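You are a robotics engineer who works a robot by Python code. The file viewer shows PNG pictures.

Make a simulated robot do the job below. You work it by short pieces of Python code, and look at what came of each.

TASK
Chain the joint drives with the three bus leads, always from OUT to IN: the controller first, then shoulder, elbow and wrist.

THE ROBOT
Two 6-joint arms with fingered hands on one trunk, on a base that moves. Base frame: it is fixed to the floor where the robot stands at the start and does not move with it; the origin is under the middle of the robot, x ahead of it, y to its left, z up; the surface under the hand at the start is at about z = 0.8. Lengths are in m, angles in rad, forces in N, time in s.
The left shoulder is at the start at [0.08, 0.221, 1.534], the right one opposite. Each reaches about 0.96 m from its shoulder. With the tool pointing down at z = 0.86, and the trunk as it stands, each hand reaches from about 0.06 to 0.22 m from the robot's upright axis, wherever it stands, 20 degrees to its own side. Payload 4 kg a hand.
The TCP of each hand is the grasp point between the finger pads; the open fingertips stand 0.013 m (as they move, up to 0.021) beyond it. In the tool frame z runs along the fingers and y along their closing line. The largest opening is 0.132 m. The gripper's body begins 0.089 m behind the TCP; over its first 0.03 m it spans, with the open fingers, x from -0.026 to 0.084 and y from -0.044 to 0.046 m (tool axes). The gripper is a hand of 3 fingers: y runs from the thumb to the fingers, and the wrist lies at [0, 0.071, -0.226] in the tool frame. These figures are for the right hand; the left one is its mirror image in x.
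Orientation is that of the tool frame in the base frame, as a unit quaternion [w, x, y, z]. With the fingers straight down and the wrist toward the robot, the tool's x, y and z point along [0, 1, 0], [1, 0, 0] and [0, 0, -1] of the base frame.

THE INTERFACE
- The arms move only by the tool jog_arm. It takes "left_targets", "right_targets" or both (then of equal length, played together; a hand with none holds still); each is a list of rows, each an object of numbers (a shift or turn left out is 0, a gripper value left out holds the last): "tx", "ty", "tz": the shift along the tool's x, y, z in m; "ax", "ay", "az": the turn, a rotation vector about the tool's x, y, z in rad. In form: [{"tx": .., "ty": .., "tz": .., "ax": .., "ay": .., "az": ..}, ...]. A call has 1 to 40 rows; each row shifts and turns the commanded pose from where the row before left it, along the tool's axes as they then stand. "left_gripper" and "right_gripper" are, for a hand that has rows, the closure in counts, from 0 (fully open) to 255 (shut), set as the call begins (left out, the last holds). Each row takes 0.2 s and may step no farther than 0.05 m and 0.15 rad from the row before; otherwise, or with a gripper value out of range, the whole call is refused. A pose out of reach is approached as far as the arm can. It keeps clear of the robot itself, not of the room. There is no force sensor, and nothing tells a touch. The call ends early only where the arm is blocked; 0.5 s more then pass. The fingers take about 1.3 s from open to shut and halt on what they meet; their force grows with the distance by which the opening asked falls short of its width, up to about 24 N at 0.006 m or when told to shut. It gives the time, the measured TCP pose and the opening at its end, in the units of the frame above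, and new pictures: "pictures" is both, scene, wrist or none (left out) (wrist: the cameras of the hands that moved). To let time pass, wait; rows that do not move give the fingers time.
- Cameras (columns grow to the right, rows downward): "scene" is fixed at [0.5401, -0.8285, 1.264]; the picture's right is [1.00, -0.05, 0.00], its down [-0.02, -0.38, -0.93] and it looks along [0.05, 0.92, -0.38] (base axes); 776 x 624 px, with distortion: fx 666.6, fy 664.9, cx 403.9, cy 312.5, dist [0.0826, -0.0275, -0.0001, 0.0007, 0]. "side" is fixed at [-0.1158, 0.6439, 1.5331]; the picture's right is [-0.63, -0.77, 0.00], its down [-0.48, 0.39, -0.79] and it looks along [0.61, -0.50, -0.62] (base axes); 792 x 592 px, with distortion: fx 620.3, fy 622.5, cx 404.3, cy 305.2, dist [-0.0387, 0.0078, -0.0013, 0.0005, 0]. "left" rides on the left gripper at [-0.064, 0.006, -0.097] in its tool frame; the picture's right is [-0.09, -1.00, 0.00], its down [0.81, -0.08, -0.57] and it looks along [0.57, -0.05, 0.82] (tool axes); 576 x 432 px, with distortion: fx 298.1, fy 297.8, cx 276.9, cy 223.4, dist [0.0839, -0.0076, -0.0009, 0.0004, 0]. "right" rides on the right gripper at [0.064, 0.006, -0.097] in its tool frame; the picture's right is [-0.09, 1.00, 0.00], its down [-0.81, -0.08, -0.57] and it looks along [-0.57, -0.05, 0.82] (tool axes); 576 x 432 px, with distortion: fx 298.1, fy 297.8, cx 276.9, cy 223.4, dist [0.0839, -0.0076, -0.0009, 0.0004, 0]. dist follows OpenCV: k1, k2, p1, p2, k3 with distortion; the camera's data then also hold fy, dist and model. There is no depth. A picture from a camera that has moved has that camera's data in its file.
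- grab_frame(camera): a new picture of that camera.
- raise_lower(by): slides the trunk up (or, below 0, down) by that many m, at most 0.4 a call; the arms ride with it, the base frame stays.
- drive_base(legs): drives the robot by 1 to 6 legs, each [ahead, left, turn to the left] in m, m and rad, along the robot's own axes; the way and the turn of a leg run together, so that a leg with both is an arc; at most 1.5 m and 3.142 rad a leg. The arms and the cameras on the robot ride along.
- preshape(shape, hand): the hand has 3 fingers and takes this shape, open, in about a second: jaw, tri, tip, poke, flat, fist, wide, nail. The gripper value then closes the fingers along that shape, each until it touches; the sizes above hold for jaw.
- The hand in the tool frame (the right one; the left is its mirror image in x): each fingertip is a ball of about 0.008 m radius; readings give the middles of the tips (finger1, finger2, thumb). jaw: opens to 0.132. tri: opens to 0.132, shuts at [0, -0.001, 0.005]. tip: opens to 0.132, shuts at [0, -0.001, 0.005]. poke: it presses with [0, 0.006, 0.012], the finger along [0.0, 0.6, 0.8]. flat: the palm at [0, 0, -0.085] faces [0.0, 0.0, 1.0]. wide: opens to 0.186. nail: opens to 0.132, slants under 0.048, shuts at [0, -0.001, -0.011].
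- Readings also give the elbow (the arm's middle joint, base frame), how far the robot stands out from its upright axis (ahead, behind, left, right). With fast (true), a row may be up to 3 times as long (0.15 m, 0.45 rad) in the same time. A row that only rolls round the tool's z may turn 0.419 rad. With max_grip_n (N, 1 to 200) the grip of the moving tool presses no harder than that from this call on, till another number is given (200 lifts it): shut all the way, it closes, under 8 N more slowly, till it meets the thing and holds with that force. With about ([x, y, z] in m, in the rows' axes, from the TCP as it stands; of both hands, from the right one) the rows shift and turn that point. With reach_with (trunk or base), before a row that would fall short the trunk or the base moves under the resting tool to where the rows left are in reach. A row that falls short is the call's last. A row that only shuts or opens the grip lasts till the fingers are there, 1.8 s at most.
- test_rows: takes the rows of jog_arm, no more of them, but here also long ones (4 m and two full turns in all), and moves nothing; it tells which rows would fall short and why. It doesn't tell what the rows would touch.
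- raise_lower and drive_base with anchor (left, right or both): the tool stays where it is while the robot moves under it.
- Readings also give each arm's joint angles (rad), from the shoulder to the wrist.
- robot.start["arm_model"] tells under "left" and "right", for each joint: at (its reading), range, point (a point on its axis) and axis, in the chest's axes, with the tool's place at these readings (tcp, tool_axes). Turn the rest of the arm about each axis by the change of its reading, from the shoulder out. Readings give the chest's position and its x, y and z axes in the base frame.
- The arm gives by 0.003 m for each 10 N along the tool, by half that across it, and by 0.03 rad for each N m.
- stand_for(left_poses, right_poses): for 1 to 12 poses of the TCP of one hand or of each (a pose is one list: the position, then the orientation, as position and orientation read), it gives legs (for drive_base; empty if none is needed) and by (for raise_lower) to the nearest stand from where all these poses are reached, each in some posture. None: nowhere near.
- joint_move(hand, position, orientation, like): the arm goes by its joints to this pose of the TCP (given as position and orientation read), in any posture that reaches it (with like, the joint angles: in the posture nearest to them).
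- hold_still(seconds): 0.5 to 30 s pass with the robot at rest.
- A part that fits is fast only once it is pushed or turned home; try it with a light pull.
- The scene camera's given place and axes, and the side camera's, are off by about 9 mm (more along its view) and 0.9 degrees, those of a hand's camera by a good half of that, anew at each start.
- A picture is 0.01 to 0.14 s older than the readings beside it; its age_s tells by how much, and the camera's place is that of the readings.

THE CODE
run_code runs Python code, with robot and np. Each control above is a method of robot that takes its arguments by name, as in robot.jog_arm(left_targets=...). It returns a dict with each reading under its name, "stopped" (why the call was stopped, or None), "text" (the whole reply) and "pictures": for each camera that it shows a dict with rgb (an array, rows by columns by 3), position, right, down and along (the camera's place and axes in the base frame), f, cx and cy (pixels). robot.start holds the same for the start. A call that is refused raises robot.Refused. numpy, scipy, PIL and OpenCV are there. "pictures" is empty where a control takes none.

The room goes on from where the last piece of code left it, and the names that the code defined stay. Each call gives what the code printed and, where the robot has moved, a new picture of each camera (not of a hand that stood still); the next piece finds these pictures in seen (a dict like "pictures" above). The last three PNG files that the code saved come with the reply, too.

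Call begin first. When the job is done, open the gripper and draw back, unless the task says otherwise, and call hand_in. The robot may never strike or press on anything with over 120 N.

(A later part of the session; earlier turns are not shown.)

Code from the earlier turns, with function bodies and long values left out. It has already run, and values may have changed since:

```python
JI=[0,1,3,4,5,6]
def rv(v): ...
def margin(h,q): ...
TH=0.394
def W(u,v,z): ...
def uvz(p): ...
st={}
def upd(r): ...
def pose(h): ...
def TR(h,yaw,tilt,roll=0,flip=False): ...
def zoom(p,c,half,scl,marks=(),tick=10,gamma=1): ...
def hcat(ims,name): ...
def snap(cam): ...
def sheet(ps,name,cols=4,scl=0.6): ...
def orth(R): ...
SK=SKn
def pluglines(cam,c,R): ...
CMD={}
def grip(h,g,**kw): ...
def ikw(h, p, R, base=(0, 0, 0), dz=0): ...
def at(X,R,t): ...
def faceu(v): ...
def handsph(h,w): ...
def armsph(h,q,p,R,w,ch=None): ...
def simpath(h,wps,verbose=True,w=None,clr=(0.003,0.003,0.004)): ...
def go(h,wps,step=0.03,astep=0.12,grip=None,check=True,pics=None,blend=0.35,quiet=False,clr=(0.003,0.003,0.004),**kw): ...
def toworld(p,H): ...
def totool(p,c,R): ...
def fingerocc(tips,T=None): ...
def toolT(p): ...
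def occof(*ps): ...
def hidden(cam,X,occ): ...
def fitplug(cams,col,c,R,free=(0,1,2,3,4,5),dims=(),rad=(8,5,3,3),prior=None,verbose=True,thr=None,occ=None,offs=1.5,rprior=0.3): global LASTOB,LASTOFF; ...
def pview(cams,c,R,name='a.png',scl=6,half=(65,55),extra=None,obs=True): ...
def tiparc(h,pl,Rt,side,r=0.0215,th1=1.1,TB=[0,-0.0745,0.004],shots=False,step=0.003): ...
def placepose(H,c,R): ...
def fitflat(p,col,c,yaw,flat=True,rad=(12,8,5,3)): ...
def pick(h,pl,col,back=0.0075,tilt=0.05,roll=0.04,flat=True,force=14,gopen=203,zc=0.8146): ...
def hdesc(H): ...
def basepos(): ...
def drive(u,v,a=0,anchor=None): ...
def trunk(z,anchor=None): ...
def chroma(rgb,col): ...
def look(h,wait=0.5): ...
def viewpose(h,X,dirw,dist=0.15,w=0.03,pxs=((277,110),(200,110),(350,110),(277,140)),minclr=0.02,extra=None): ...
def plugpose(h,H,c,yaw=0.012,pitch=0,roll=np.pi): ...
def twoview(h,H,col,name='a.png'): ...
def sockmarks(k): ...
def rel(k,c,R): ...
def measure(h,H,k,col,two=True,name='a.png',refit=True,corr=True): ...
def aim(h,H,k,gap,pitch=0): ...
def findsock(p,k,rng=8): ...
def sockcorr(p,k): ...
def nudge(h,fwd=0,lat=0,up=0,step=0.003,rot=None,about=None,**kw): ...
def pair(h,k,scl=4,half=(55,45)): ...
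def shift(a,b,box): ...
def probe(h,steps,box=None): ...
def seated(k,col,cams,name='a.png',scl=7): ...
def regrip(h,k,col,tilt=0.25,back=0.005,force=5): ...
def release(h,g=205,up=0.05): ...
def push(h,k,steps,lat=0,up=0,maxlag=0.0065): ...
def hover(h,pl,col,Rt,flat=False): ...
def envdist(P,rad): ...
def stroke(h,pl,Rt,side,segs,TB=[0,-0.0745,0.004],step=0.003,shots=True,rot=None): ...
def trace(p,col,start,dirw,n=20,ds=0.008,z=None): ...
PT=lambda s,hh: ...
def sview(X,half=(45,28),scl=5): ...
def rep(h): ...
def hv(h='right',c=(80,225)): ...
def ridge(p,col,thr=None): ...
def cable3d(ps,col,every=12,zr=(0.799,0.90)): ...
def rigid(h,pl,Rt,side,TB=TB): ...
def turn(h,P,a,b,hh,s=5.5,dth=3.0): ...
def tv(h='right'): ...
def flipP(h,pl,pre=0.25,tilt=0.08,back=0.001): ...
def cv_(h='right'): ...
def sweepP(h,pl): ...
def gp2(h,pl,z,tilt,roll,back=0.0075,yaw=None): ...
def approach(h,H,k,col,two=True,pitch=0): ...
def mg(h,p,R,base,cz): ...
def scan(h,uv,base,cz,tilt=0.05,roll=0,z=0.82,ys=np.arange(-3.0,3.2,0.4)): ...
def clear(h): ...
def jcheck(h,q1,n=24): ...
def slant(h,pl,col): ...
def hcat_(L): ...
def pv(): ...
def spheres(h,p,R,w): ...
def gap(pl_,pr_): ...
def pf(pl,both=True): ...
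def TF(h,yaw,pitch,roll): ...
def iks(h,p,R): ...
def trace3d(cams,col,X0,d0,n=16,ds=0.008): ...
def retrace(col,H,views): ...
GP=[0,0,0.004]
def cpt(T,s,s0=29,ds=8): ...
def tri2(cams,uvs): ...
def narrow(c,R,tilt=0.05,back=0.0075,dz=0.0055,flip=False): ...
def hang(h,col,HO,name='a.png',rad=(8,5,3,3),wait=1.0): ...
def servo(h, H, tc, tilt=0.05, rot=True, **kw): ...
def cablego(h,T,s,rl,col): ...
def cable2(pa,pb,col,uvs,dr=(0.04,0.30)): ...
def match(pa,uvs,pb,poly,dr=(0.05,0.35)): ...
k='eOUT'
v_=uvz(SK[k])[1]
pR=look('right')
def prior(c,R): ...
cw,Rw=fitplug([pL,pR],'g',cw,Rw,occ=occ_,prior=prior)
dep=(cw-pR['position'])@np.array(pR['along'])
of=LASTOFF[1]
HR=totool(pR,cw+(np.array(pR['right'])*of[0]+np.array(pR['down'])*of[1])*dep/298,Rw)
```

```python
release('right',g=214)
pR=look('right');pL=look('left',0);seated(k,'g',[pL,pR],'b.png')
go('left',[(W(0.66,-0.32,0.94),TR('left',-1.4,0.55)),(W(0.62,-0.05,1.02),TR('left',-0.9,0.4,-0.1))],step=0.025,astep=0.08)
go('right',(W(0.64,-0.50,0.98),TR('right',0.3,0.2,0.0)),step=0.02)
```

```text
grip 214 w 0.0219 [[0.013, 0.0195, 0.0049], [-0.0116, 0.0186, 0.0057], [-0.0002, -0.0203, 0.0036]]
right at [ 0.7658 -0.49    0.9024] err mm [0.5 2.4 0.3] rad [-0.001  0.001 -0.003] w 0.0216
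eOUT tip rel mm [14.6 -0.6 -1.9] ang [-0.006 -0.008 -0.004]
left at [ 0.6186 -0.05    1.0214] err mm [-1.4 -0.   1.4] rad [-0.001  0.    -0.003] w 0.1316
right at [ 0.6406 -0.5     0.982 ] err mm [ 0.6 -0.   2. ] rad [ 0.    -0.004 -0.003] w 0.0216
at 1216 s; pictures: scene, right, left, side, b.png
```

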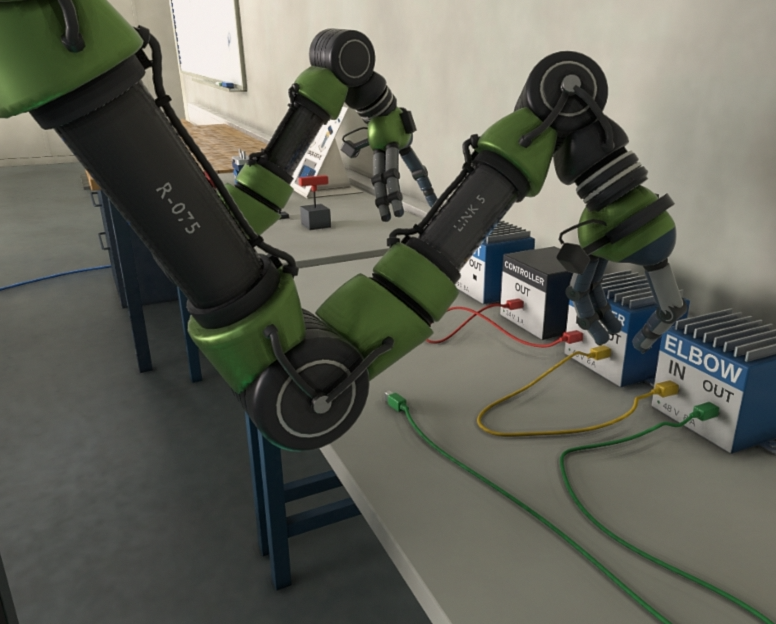

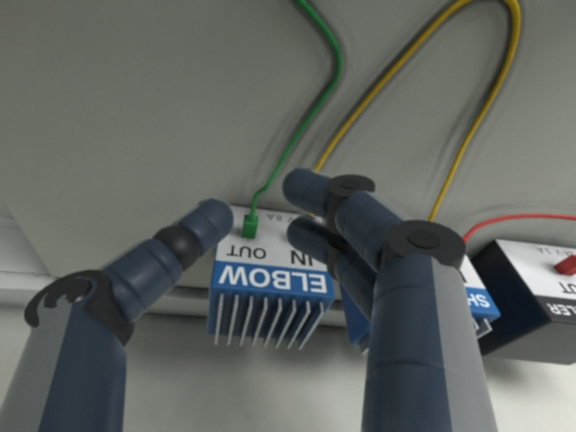

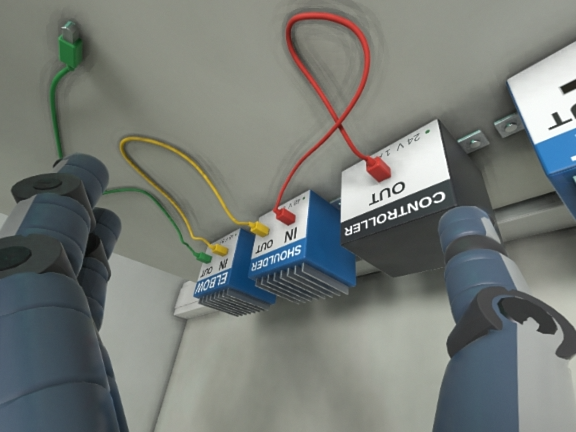

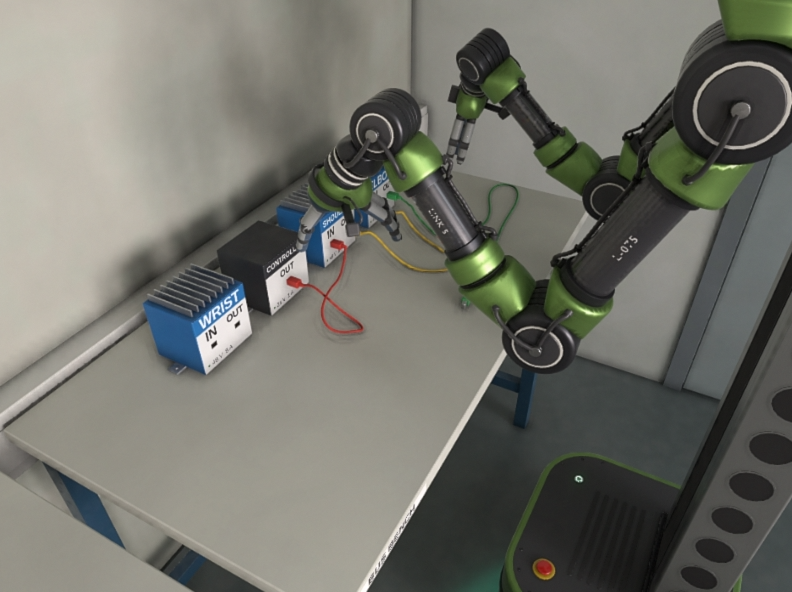

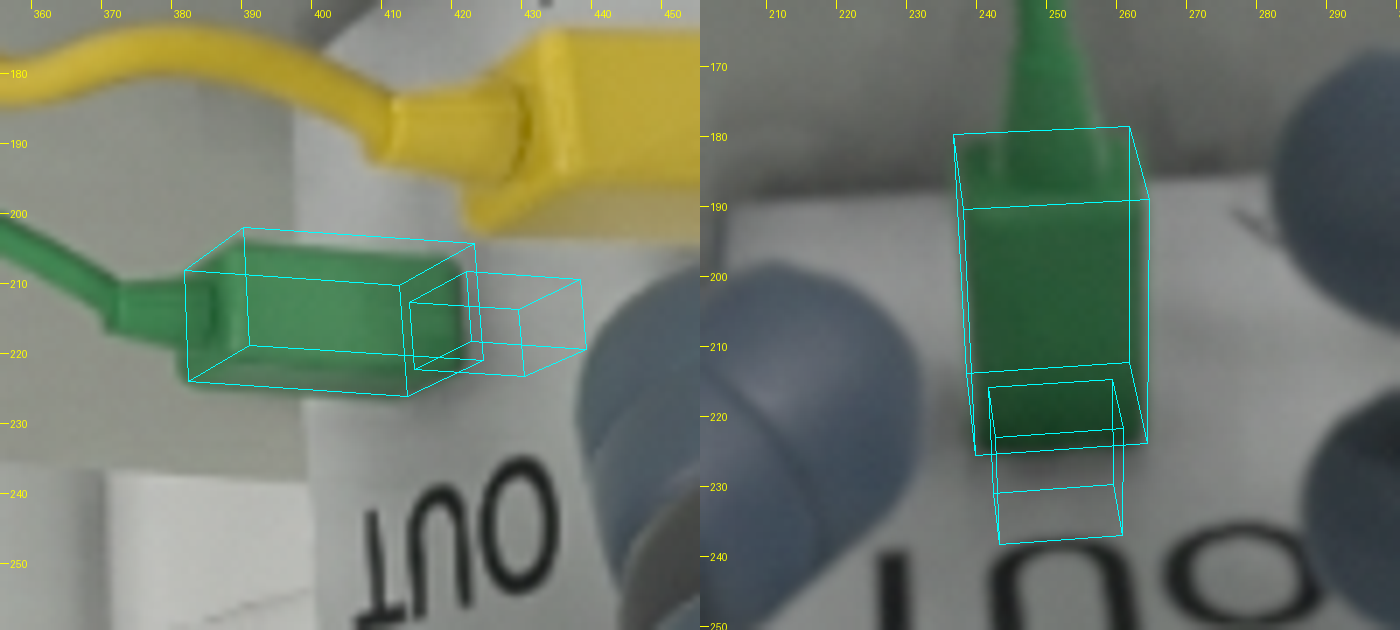

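```python
vI=uvz(SK['wIN'])[1]
for bv in (0.24,0.29,0.34):
    b=(0.06,bv,0);Rb=rv([0,0,TH]);ch=W(b[0],b[1],1.335)+Rb@np.array([0.006,0,0])
    for h,ps_ in (('left',[(W(0.69,vI+0.105,0.884),TR('left',-1.55,0.7))]),('right',[(W(0.68,vI,0.86),TR('right',0.12,0,0.1)),(W(0.785,vI,0.852),TR('right',0.12,0,0.1))])):
        for p_,R_ in ps_:
            so=[q for q in ikw(h,p_,R_,base=b,dz=1.335-1.533) if q[JI][4]<0]
            if so:
                P_,r_=armsph(h,so[0],p_,R_,0.13,ch=(Rb,ch));print(bv,h,round(margin(h,so[0]),2),'wrist',uvz(P_[17]),'elbow',uvz(P_[18]))
            else: print(bv,h,'none')
trunk(1.37);drive(0.005,-0.285,0)
go('left',(W(0.57,0.05,1.05),TR('left',-0.7,0.4,-0.1)),step=0.03)
wps=[(W(0.55,-0.38,0.95),TR('right',0.9,0.1,0)),(W(0.498,-0.27,0.87),TR('right',1.75,0.05,0))]
print(simpath('right',wps))
go('right',wps,step=0.025,astep=0.09,grip=205)
p=look('right')
G2=fitflat(p,'g',W(0.495,-0.254,0),1.75,False)
zoom(p,(270,170),(100,90),5,marks=pluglines(p,*G2),gamma=0.75).save('a.png')
```

```text
0.24 left 0.3 wrist [0.616  0.3594 1.0569] elbow [0.2862 0.4295 0.9896]
0.24 right 0.11 wrist [0.6742 0.158  1.092 ] elbow [0.3474 0.0726 1.0255]
0.24 right 0.39 wrist [0.7792 0.158  1.084 ] elbow [0.4454 0.0851 1.1251]
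0.29 left 0.4 wrist [0.616  0.3594 1.0569] elbow [0.2937 0.4618 0.9949]
0.29 right 0.15 wrist [0.6742 0.158  1.092 ] elbow [0.3424 0.1024 1.0194]
0.29 right 0.4 wrist [0.7792 0.158  1.084 ] elbow [0.4395 0.1104 1.1106]
0.34 left 0.5 wrist [0.616  0.3594 1.0569] elbow [0.3033 0.4917 1.0029]
0.34 right 0.19 wrist [0.6742 0.158  1.092 ] elbow [0.3394 0.1333 1.016 ]
0.34 right 0.43 wrist [0.7792 0.158  1.084 ] elbow [0.4363 0.1368 1.1034]
chest z 1.3679
base [ 0.0042 -0.2846  0.008 ] chest z 1.3674
left at [0.5706 0.0486 1.0501] err mm [ 0.6 -1.4  0.1] rad [ 0.003 -0.002 -0.001] w 0.1316
  q [-0.36  0.23  1.95 -0.54 -1.68 -2.27] margin 0.15 err 0.0003 clear table/box/arm mm [134. 218. 299.] [8, 0, 17]
  q [-0.54  0.1   1.86 -0.2  -1.29 -2.77] margin 0.15 err 0.0003 clear table/box/arm mm [ 54. 219. 223.] [8, 2, 16]
True
right at [ 0.4963 -0.27    0.8728] err mm [-1.7  0.   2.8] rad [-0.004 -0.001  0.003] w 0.0254
fit n [59] med 0.31 c [ 0.4957 -0.2534  0.8085] yaw,roll,pitch [1.771 1.571 0.   ] {} sig [0.0001 0.0001 0.0065] off [0. 0.]
at 1225 s; pictures: scene, right, left, side, a.png
```

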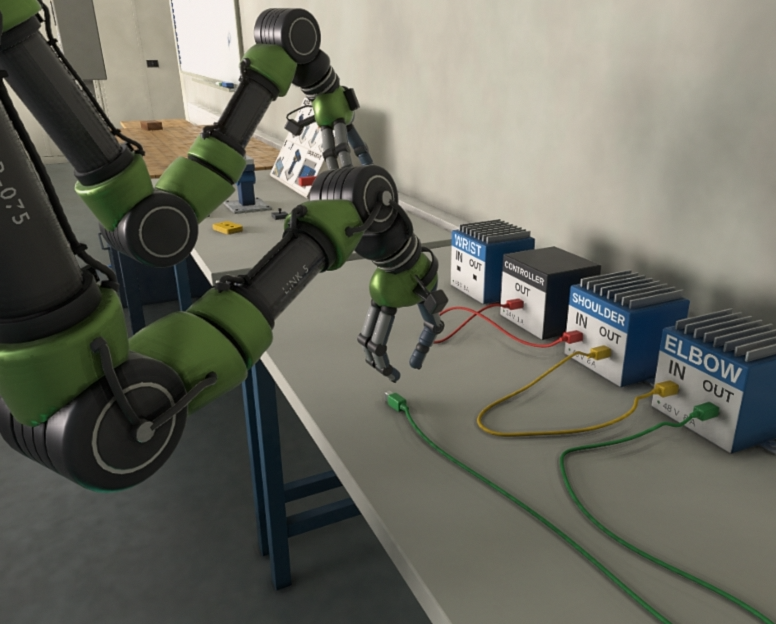

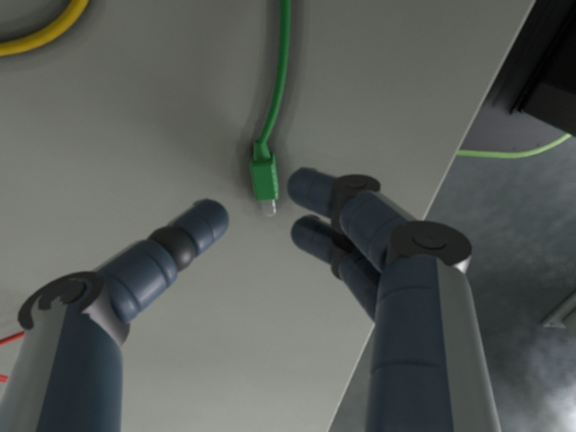

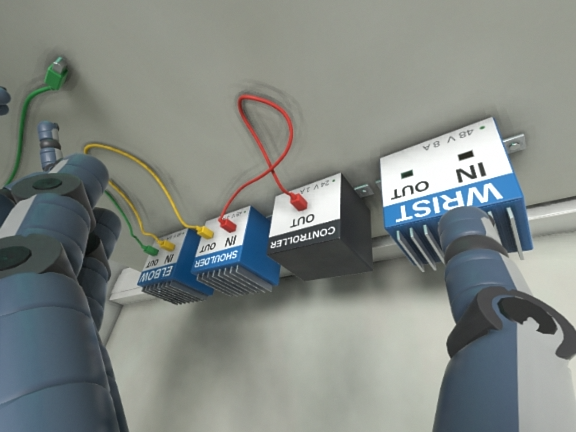

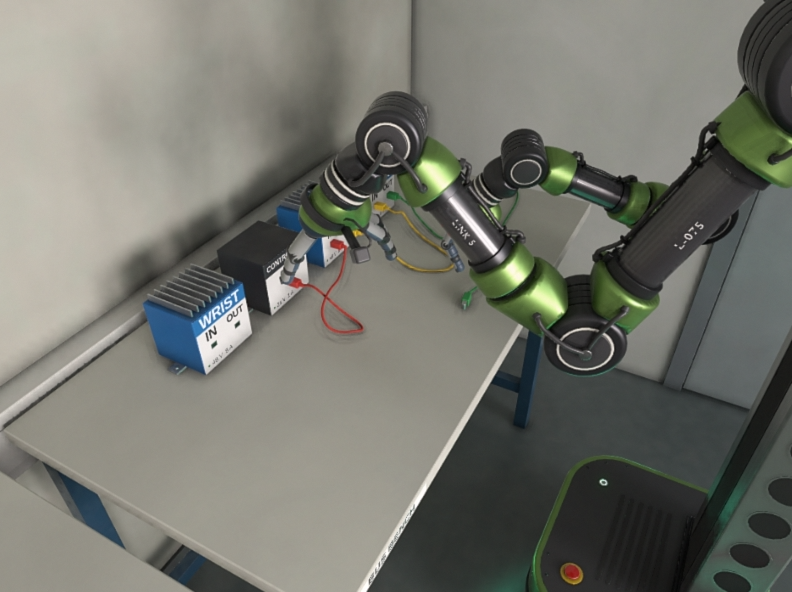

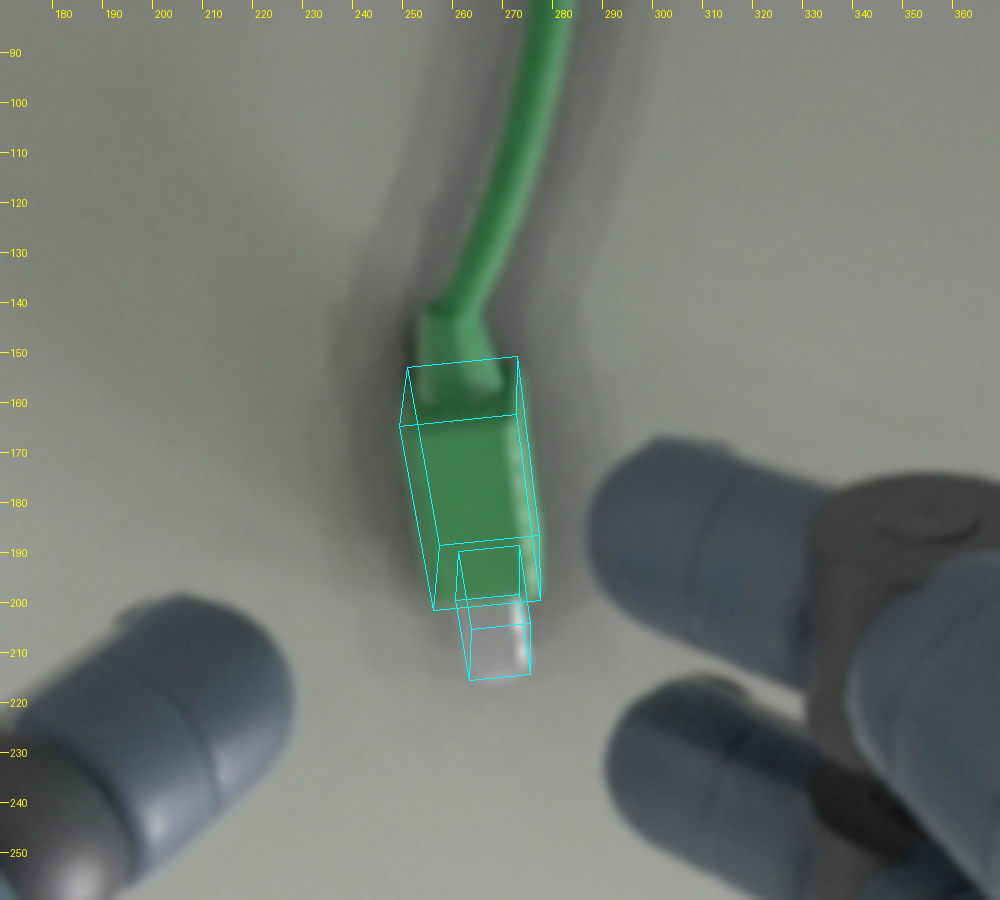

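```python
HR=pick('right',G2,'g',back=0.004,roll=0,flat=False,force=12,gopen=207,zc=0.8160)
wps=[(W(0.51,-0.29,0.905),TR('right',1.3,0.1,0.0)),(W(0.565,-0.37,0.915),TR('right',0.6,0.1,0.15)),(W(0.62,-0.44,0.91),TR('right',0.0,0.1,0.4))]
if simpath('right',wps) and st['right_grip_width']>0.006:
    ims=[]
    for w_ in wps:
        go('right',w_,step=0.012,astep=0.06,quiet=True);ims.append(snap('right'))
    sheet(ims,'b.png',3,1);print(st['right_grip_width'])
```

```text
fit n [73] med 0.44 c [ 0.4956 -0.2553  0.8085] yaw,roll,pitch [1.769 1.571 0.   ] {} sig [0.0001 0.0001 0.0047] off [0. 0.]
corr [-0.0004  0.0001  0.    ]
right at [ 0.4965 -0.2595  0.8154] err mm [ 0.8 -0.  -0.6] rad [-0.003 -0.    -0.002] w 0.0255
grip 255 w 0.0114 [[0.0115, 0.0131, 0.0053], [-0.0113, 0.0127, 0.0046], [-0.0001, -0.0136, 0.0026]]
expected in hand [-2.8 -0.2  7.6]
right at [ 0.4954 -0.2589  0.8505] err mm [-0.3  0.6 -0.5] rad [-0.003 -0.    -0.002] w 0.0113
[[0.0115, 0.0131, 0.0053], [-0.0113, 0.0127, 0.0046], [-0.0001, -0.0136, 0.0026]] 0.0109
in hand c [-7.7 -1.2 10.6] axis [-0.985 -0.03  -0.17 ] wide [ 0.168  0.072 -0.983]
  q [-0.54  0.14  1.91 -0.43 -1.49 -2.38] margin 0.32 err 0.0000 clear table/box/arm mm [ 44. 239. 219.] [8, 2, 16]
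  q [-0.33  0.3   1.75 -0.52 -1.78 -1.98] margin 0.23 err 0.0003 clear table/box/arm mm [ 90. 203. 240.] [8, 2, 17]
  q [-0.08  0.42  1.56 -0.32 -1.91 -1.56] margin 0.10 err 0.0003 clear table/box/arm mm [ 91. 161. 298.] [0, 5, 17]
0.0107
at 1242 s; pictures: scene, right, side, a.png, b.png
```

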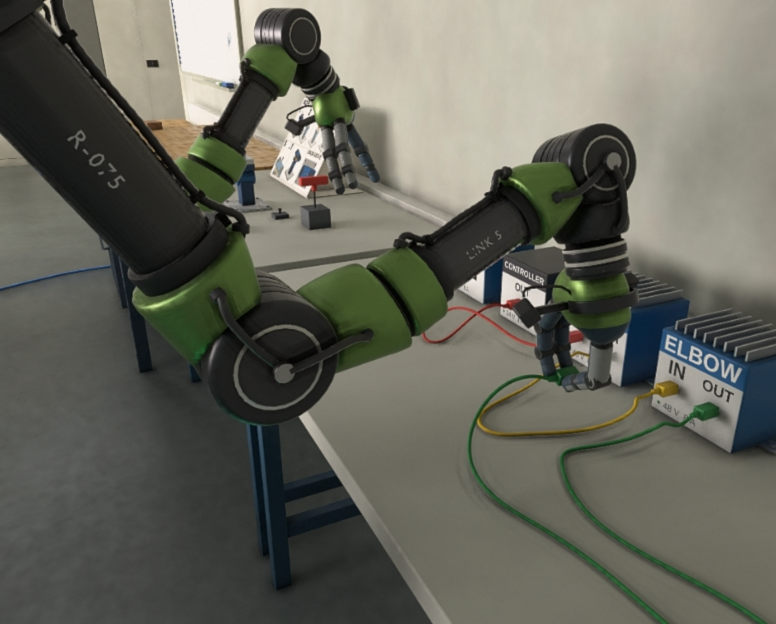

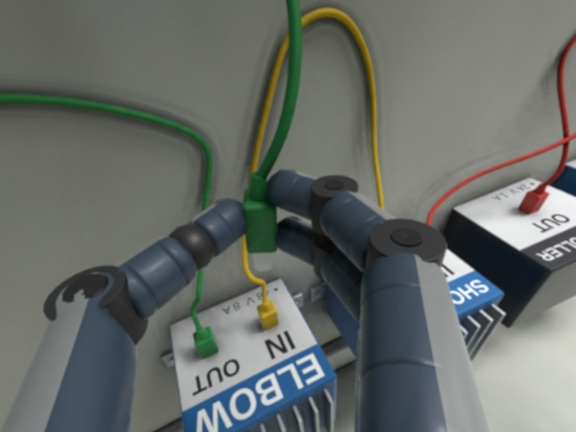

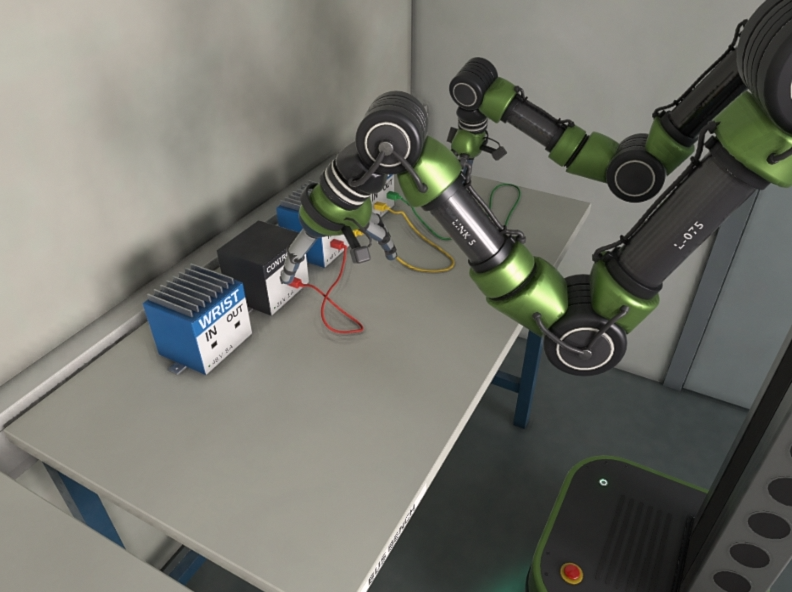

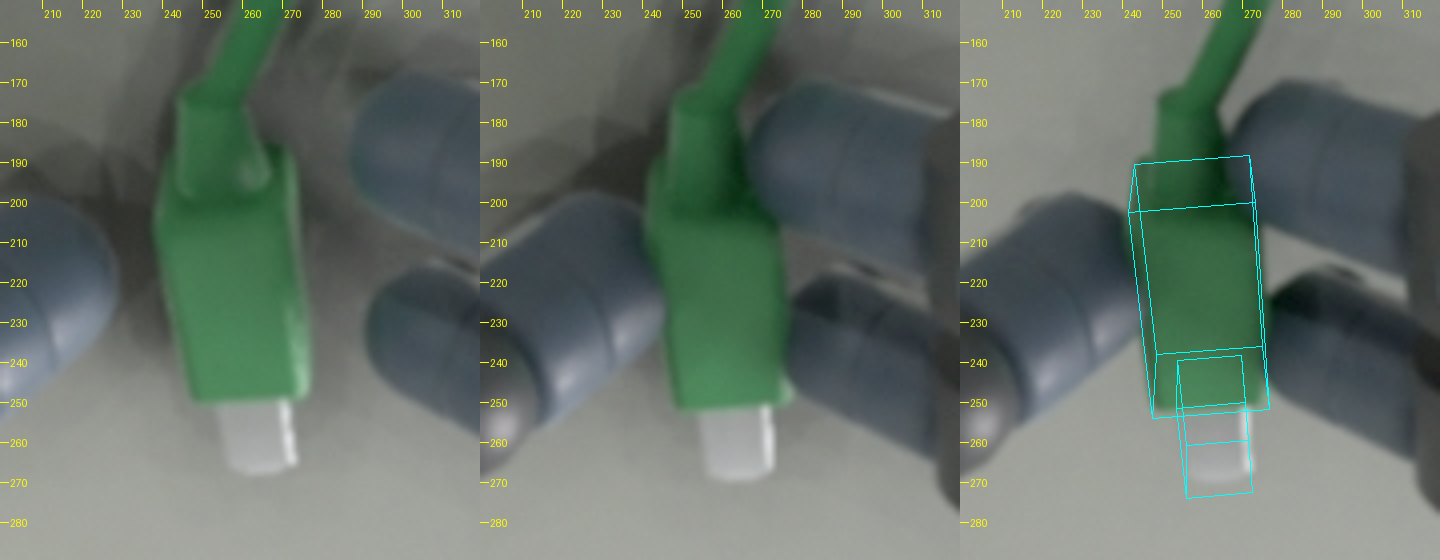

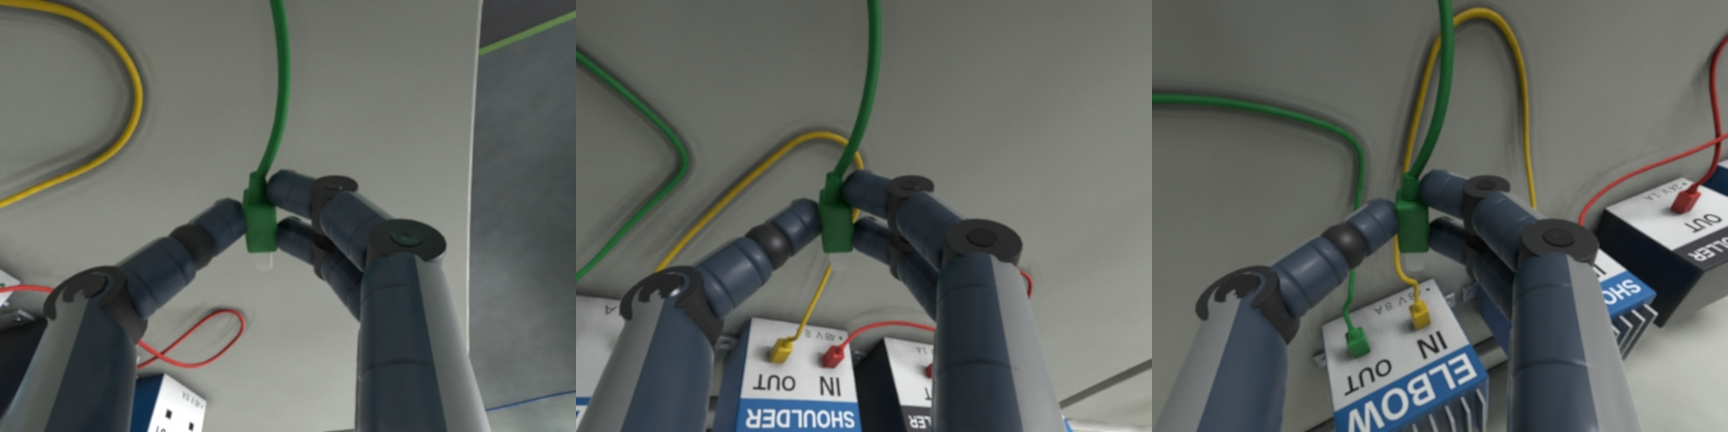

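```python
ax=np.array([-0.999,-0.037,0.032]);wd=np.array([-0.034,0.065,-0.997]);HR=(np.array([-0.0043,-0.0005,0.0065]),orth(np.c_[ax,wd,np.cross(ax,wd)]))
du=-0.055
v1=[(W(0.61+du,-0.18,0.99),TR('left',-1.1,0.45,-0.3)),(W(0.615+du,-0.32,0.935),TR('left',-1.35,0.5,-0.3))]
v2=[(W(0.60+du,-0.33,0.94),TR('left',-0.6,0.35,-0.8))]
print(simpath('left',v1+v2))
T3,(cw,Rw)=retrace('g',HR,[v1,v2])
X,yw,pt=cpt(T3,59);print(uvz(X),yw,pt)
for rl in (-0.45,-0.6,-0.75):
    g=at(X,TF('left',yw,pt,rl),GP);print('  ',rl,uvz(g[1][:,2]),iks('left',*g),gap(g,pose('right')))
```

```text
q [-0.08  0.26  2.    0.07 -1.71 -2.34] margin 0.25 err 0.0002 clear table/box/arm mm [154. 179. 195.] [0, 0, 8]
  q [-0.34  0.31  1.74  0.09 -1.46 -2.32] margin 0.25 err 0.0002 clear table/box/arm mm [ 99. 163.  87.] [0, 0, 0]
  q [-0.3   0.32  1.7   0.15 -1.78 -1.59] margin 0.23 err 0.0002 clear table/box/arm mm [ 74. 166.  63.] [0, 0, 8]
True
fit n [16, 9, 51] med 0.18 c [ 0.627  -0.4371  0.9031] yaw,roll,pitch [-0.117  1.946  0.055] {} sig [0.0006 0.0004 0.0005 0.0224 0.0159 0.0099] off [ 0.  -0.3 -1.   0.   0.1  0.1]
29 [ 0.5992 -0.4315  0.9041] 9.4
37 [ 0.5927 -0.4269  0.9053] 1.9
45 [ 0.586  -0.4225  0.9055] 1.2
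53 [ 0.579  -0.4191  0.9041] 3.1
61 [ 0.5722 -0.4154  0.902 ] 3.8
69 [ 0.5656 -0.413   0.8981] 4.3
77 [ 0.5592 -0.4106  0.894 ] 5.5
85 [ 0.5527 -0.4089  0.8896] 4.6
93 [ 0.5479 -0.4103  0.8834] 27.7
101 [ 0.5434 -0.4129  0.8773] 25.7
109 [ 0.5384 -0.4138  0.8711] 25.6
117 [ 0.5329 -0.4141  0.8653] 25.1
125 [ 0.5283 -0.4157  0.859 ] 25.1
[ 0.5739 -0.4163  0.9025] -0.42967706518582677 0.3469362560314257
   -0.45 [ 0.0971 -0.523  -0.8468] [[-0.59, 0.41, 1.52, -0.3, -1.62, -1.43]] (10, 10, 14, np.float64(0.38), np.float64(0.1), 83, 185)
   -0.6 [ 0.0199 -0.6302 -0.7762] [[-0.52, 0.4, 1.51, -0.13, -1.58, -1.49]] (16, 9, 14, np.float64(0.43), np.float64(0.1), 73, 183)
   -0.75 [-0.0578 -0.7233 -0.6881] [[-0.46, 0.4, 1.47, 0.04, -1.53, -1.55]] (17, 9, 14, np.float64(0.48), np.float64(0.1), 63, 182)
at 1248 s; pictures: scene, left, side, a.png
```

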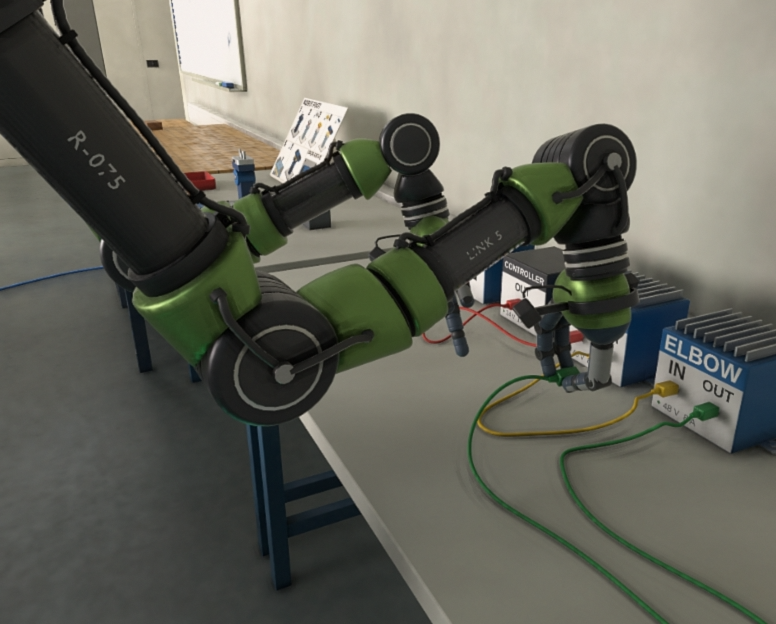

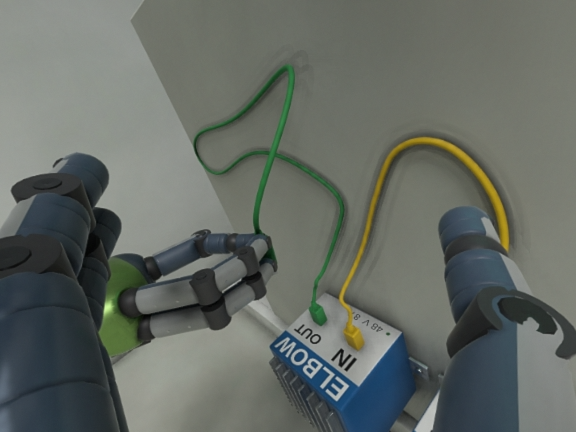

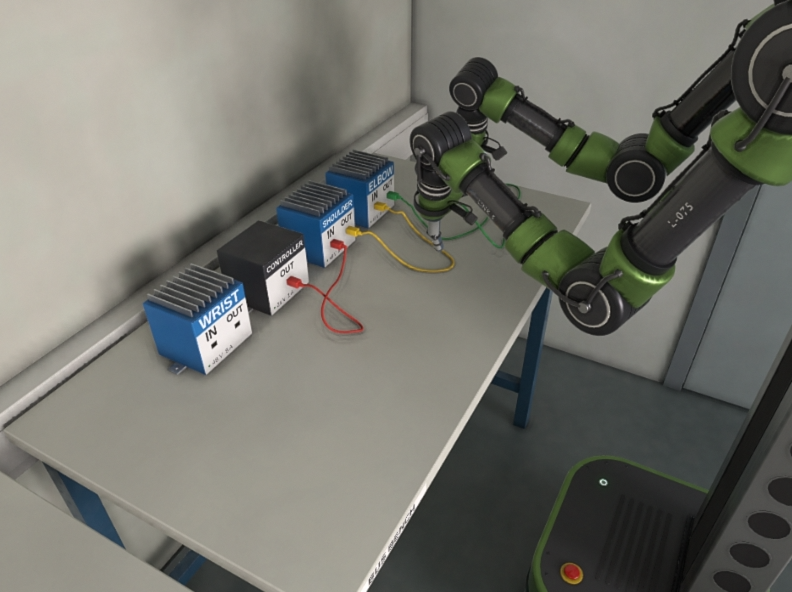

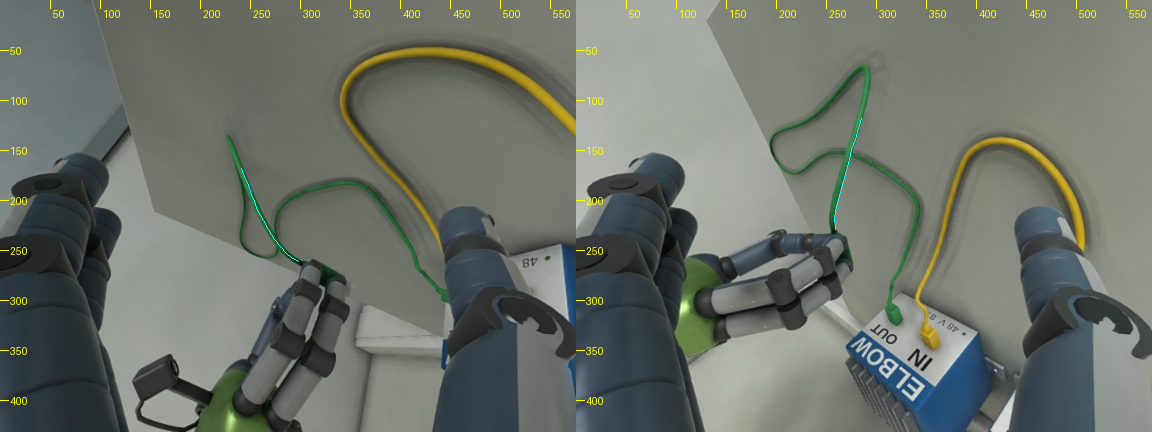

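```python
GP=[0,0,0.0048]
cablego('left',T3,59,-0.65,'g')
```

```text
grip 185 w 0.0371 [[-0.0124, 0.0269, 0.0045], [0.012, 0.026, 0.0049], [0.0004, -0.027, 0.0039]]
left at [ 0.5749 -0.3908  0.9318] err mm [ 0.8 -0.9 -0.5] rad [0.002 0.002 0.001] w 0.0369
left at [ 0.5745 -0.4076  0.9123] err mm [0.5 0.2 0.2] rad [0.002 0.002 0.001] w 0.0369
err [1.2 0.6 6.2]
left at [ 0.5744 -0.412   0.909 ] err mm [-0.3  0.8  0.8] rad [0.002 0.002 0.001] w 0.0369
cable in tool frame [[ 19.5  -2.    9.7]
 [ 12.1  -1.2   6.7]
 [  4.2  -0.6   5.5]
 [ -3.7  -0.6   4.7]
 [-11.6  -0.9   6.1]
 [-19.4  -1.4   7.6]]
at 1255 s; pictures: scene, left, side, a.png
```

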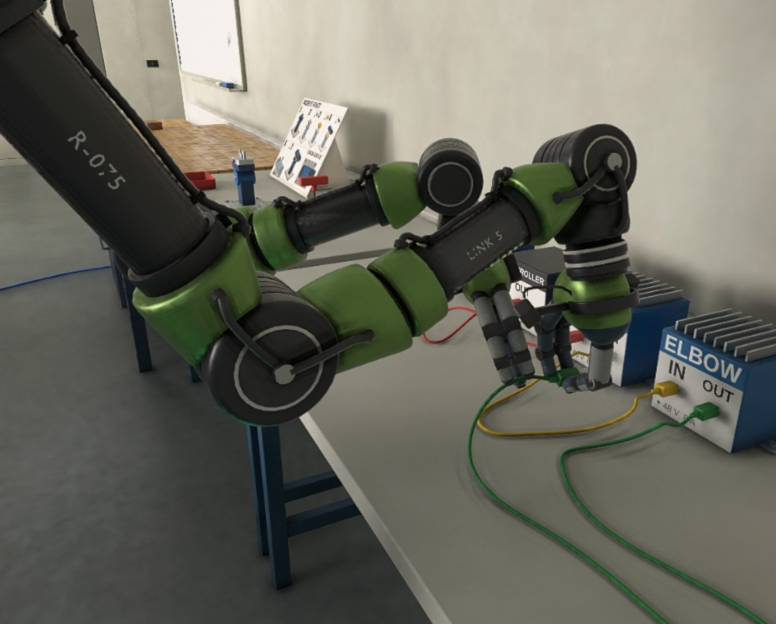

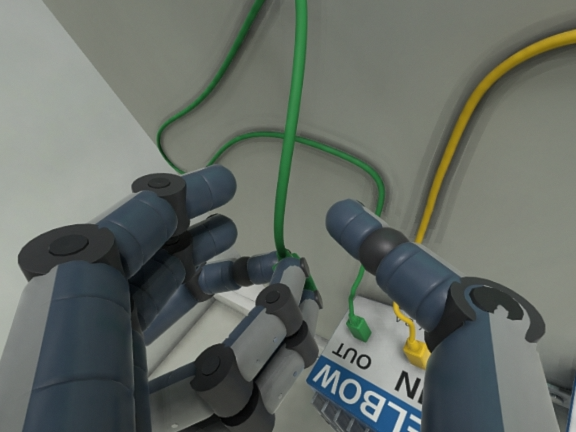

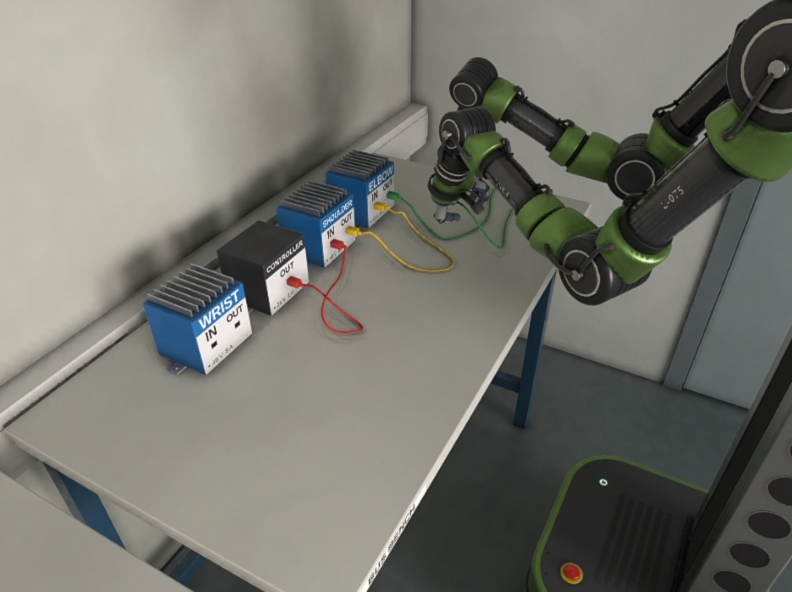

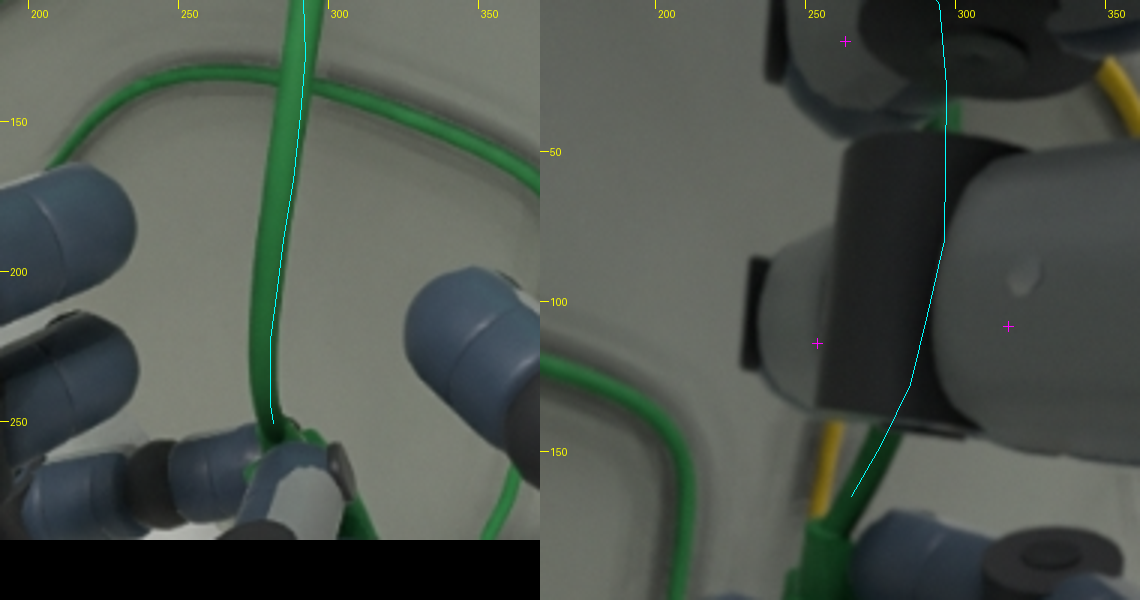

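```python
p_,R_=CMD['left'];go('left',(p_+R_@np.array([0,0.0003,0.001]),R_),step=0.002,blend=0)
grip('left',225,max_grip_n=5);ims=[zoom(snap('left'),(281,200),(90,90),2,tick=50)]
grip('left',255,max_grip_n=5);upd(robot.hold_still(seconds=1));print(st['left_fingertips']);ims.append(zoom(snap('left'),(281,200),(90,90),2,tick=50))
ims.append(zoom(snap('right'),(280,130),(90,90),2,tick=50))
hcat(ims,'a.png')
```

```text
left at [ 0.5743 -0.4118  0.9089] err mm [-0.2  1.8  1.3] rad [0.002 0.002 0.001] w 0.0369
grip 225 w 0.0134 [[-0.0116, 0.0149, 0.0066], [0.0115, 0.0162, 0.0044], [-0.0011, -0.016, 0.0046]]
grip 255 w 0.0 [[-0.0123, 0.0059, 0.0073], [0.0111, 0.0073, 0.0057], [0.0, -0.0088, 0.0056]]
[[-0.0123, 0.0059, 0.0073], [0.0116, 0.0056, 0.0058], [0.0006, -0.0069, 0.0055]]
at 1259 s; pictures: scene, left, side, a.png
```

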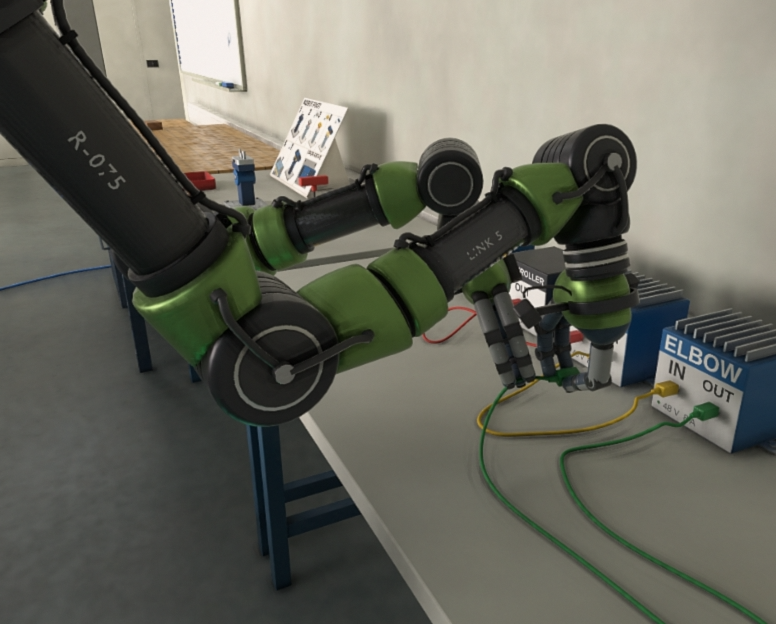

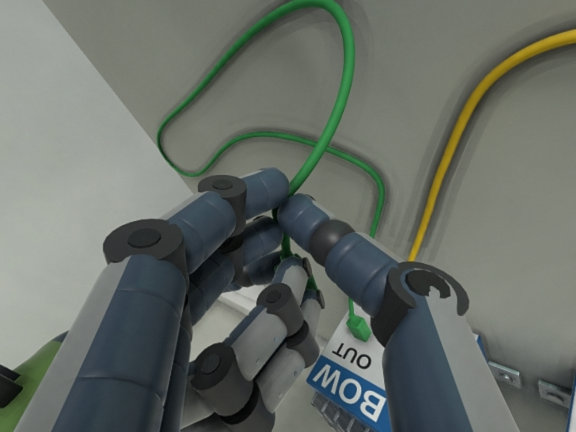

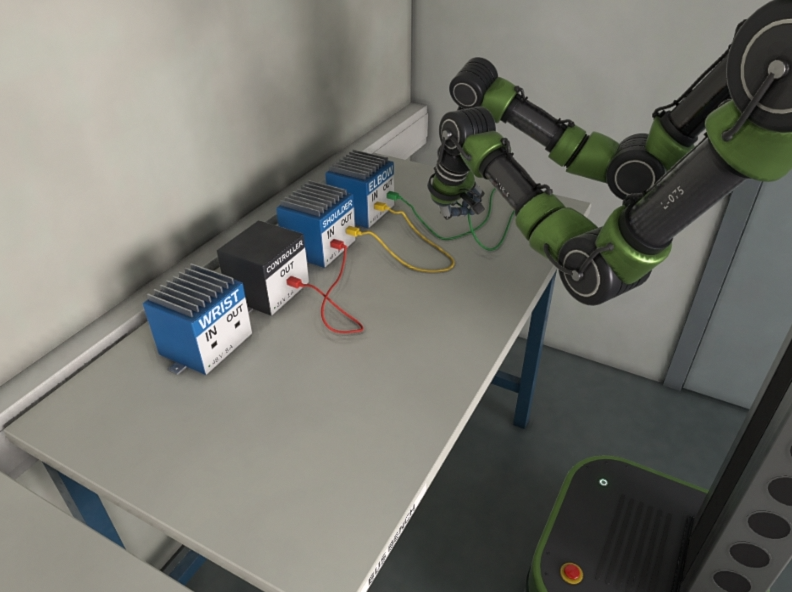

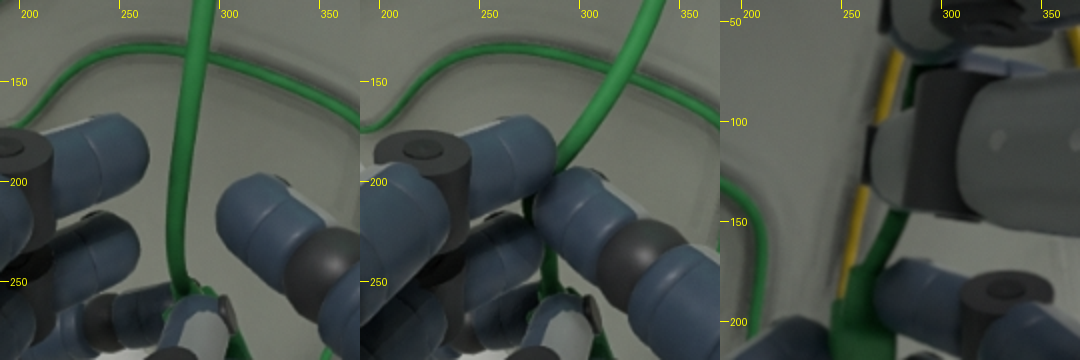

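```python
p_,R_=CMD['left'];ims=[zoom(snap('left'),(281,200),(70,90),3,tick=50),zoom(snap('right'),(290,130),(70,90),3,tick=50)]
go('left',(p_+R_@np.array([0.001,0,-0.008]),R_),step=0.002,blend=0);upd(robot.hold_still(seconds=1.5))
ims+=[zoom(snap('left'),(281,200),(70,90),3,tick=50),zoom(snap('right'),(290,130),(70,90),3,tick=50)]
go('left',(p_,R_),step=0.002,blend=0);print(st['left_fingertips'])
hcat(ims,'a.png')
```

```text
left at [ 0.5751 -0.4091  0.9143] err mm [-0.3 -0.4  0.4] rad [0.002 0.002 0.001] w 0.0
left at [ 0.5749 -0.4127  0.9075] err mm [ 0.4  0.9 -0.1] rad [0.002 0.002 0.001] w 0.0
[[-0.0123, 0.0059, 0.0073], [0.0116, 0.0056, 0.0058], [0.0006, -0.0069, 0.0055]]
at 1264 s; pictures: scene, side, a.png
```

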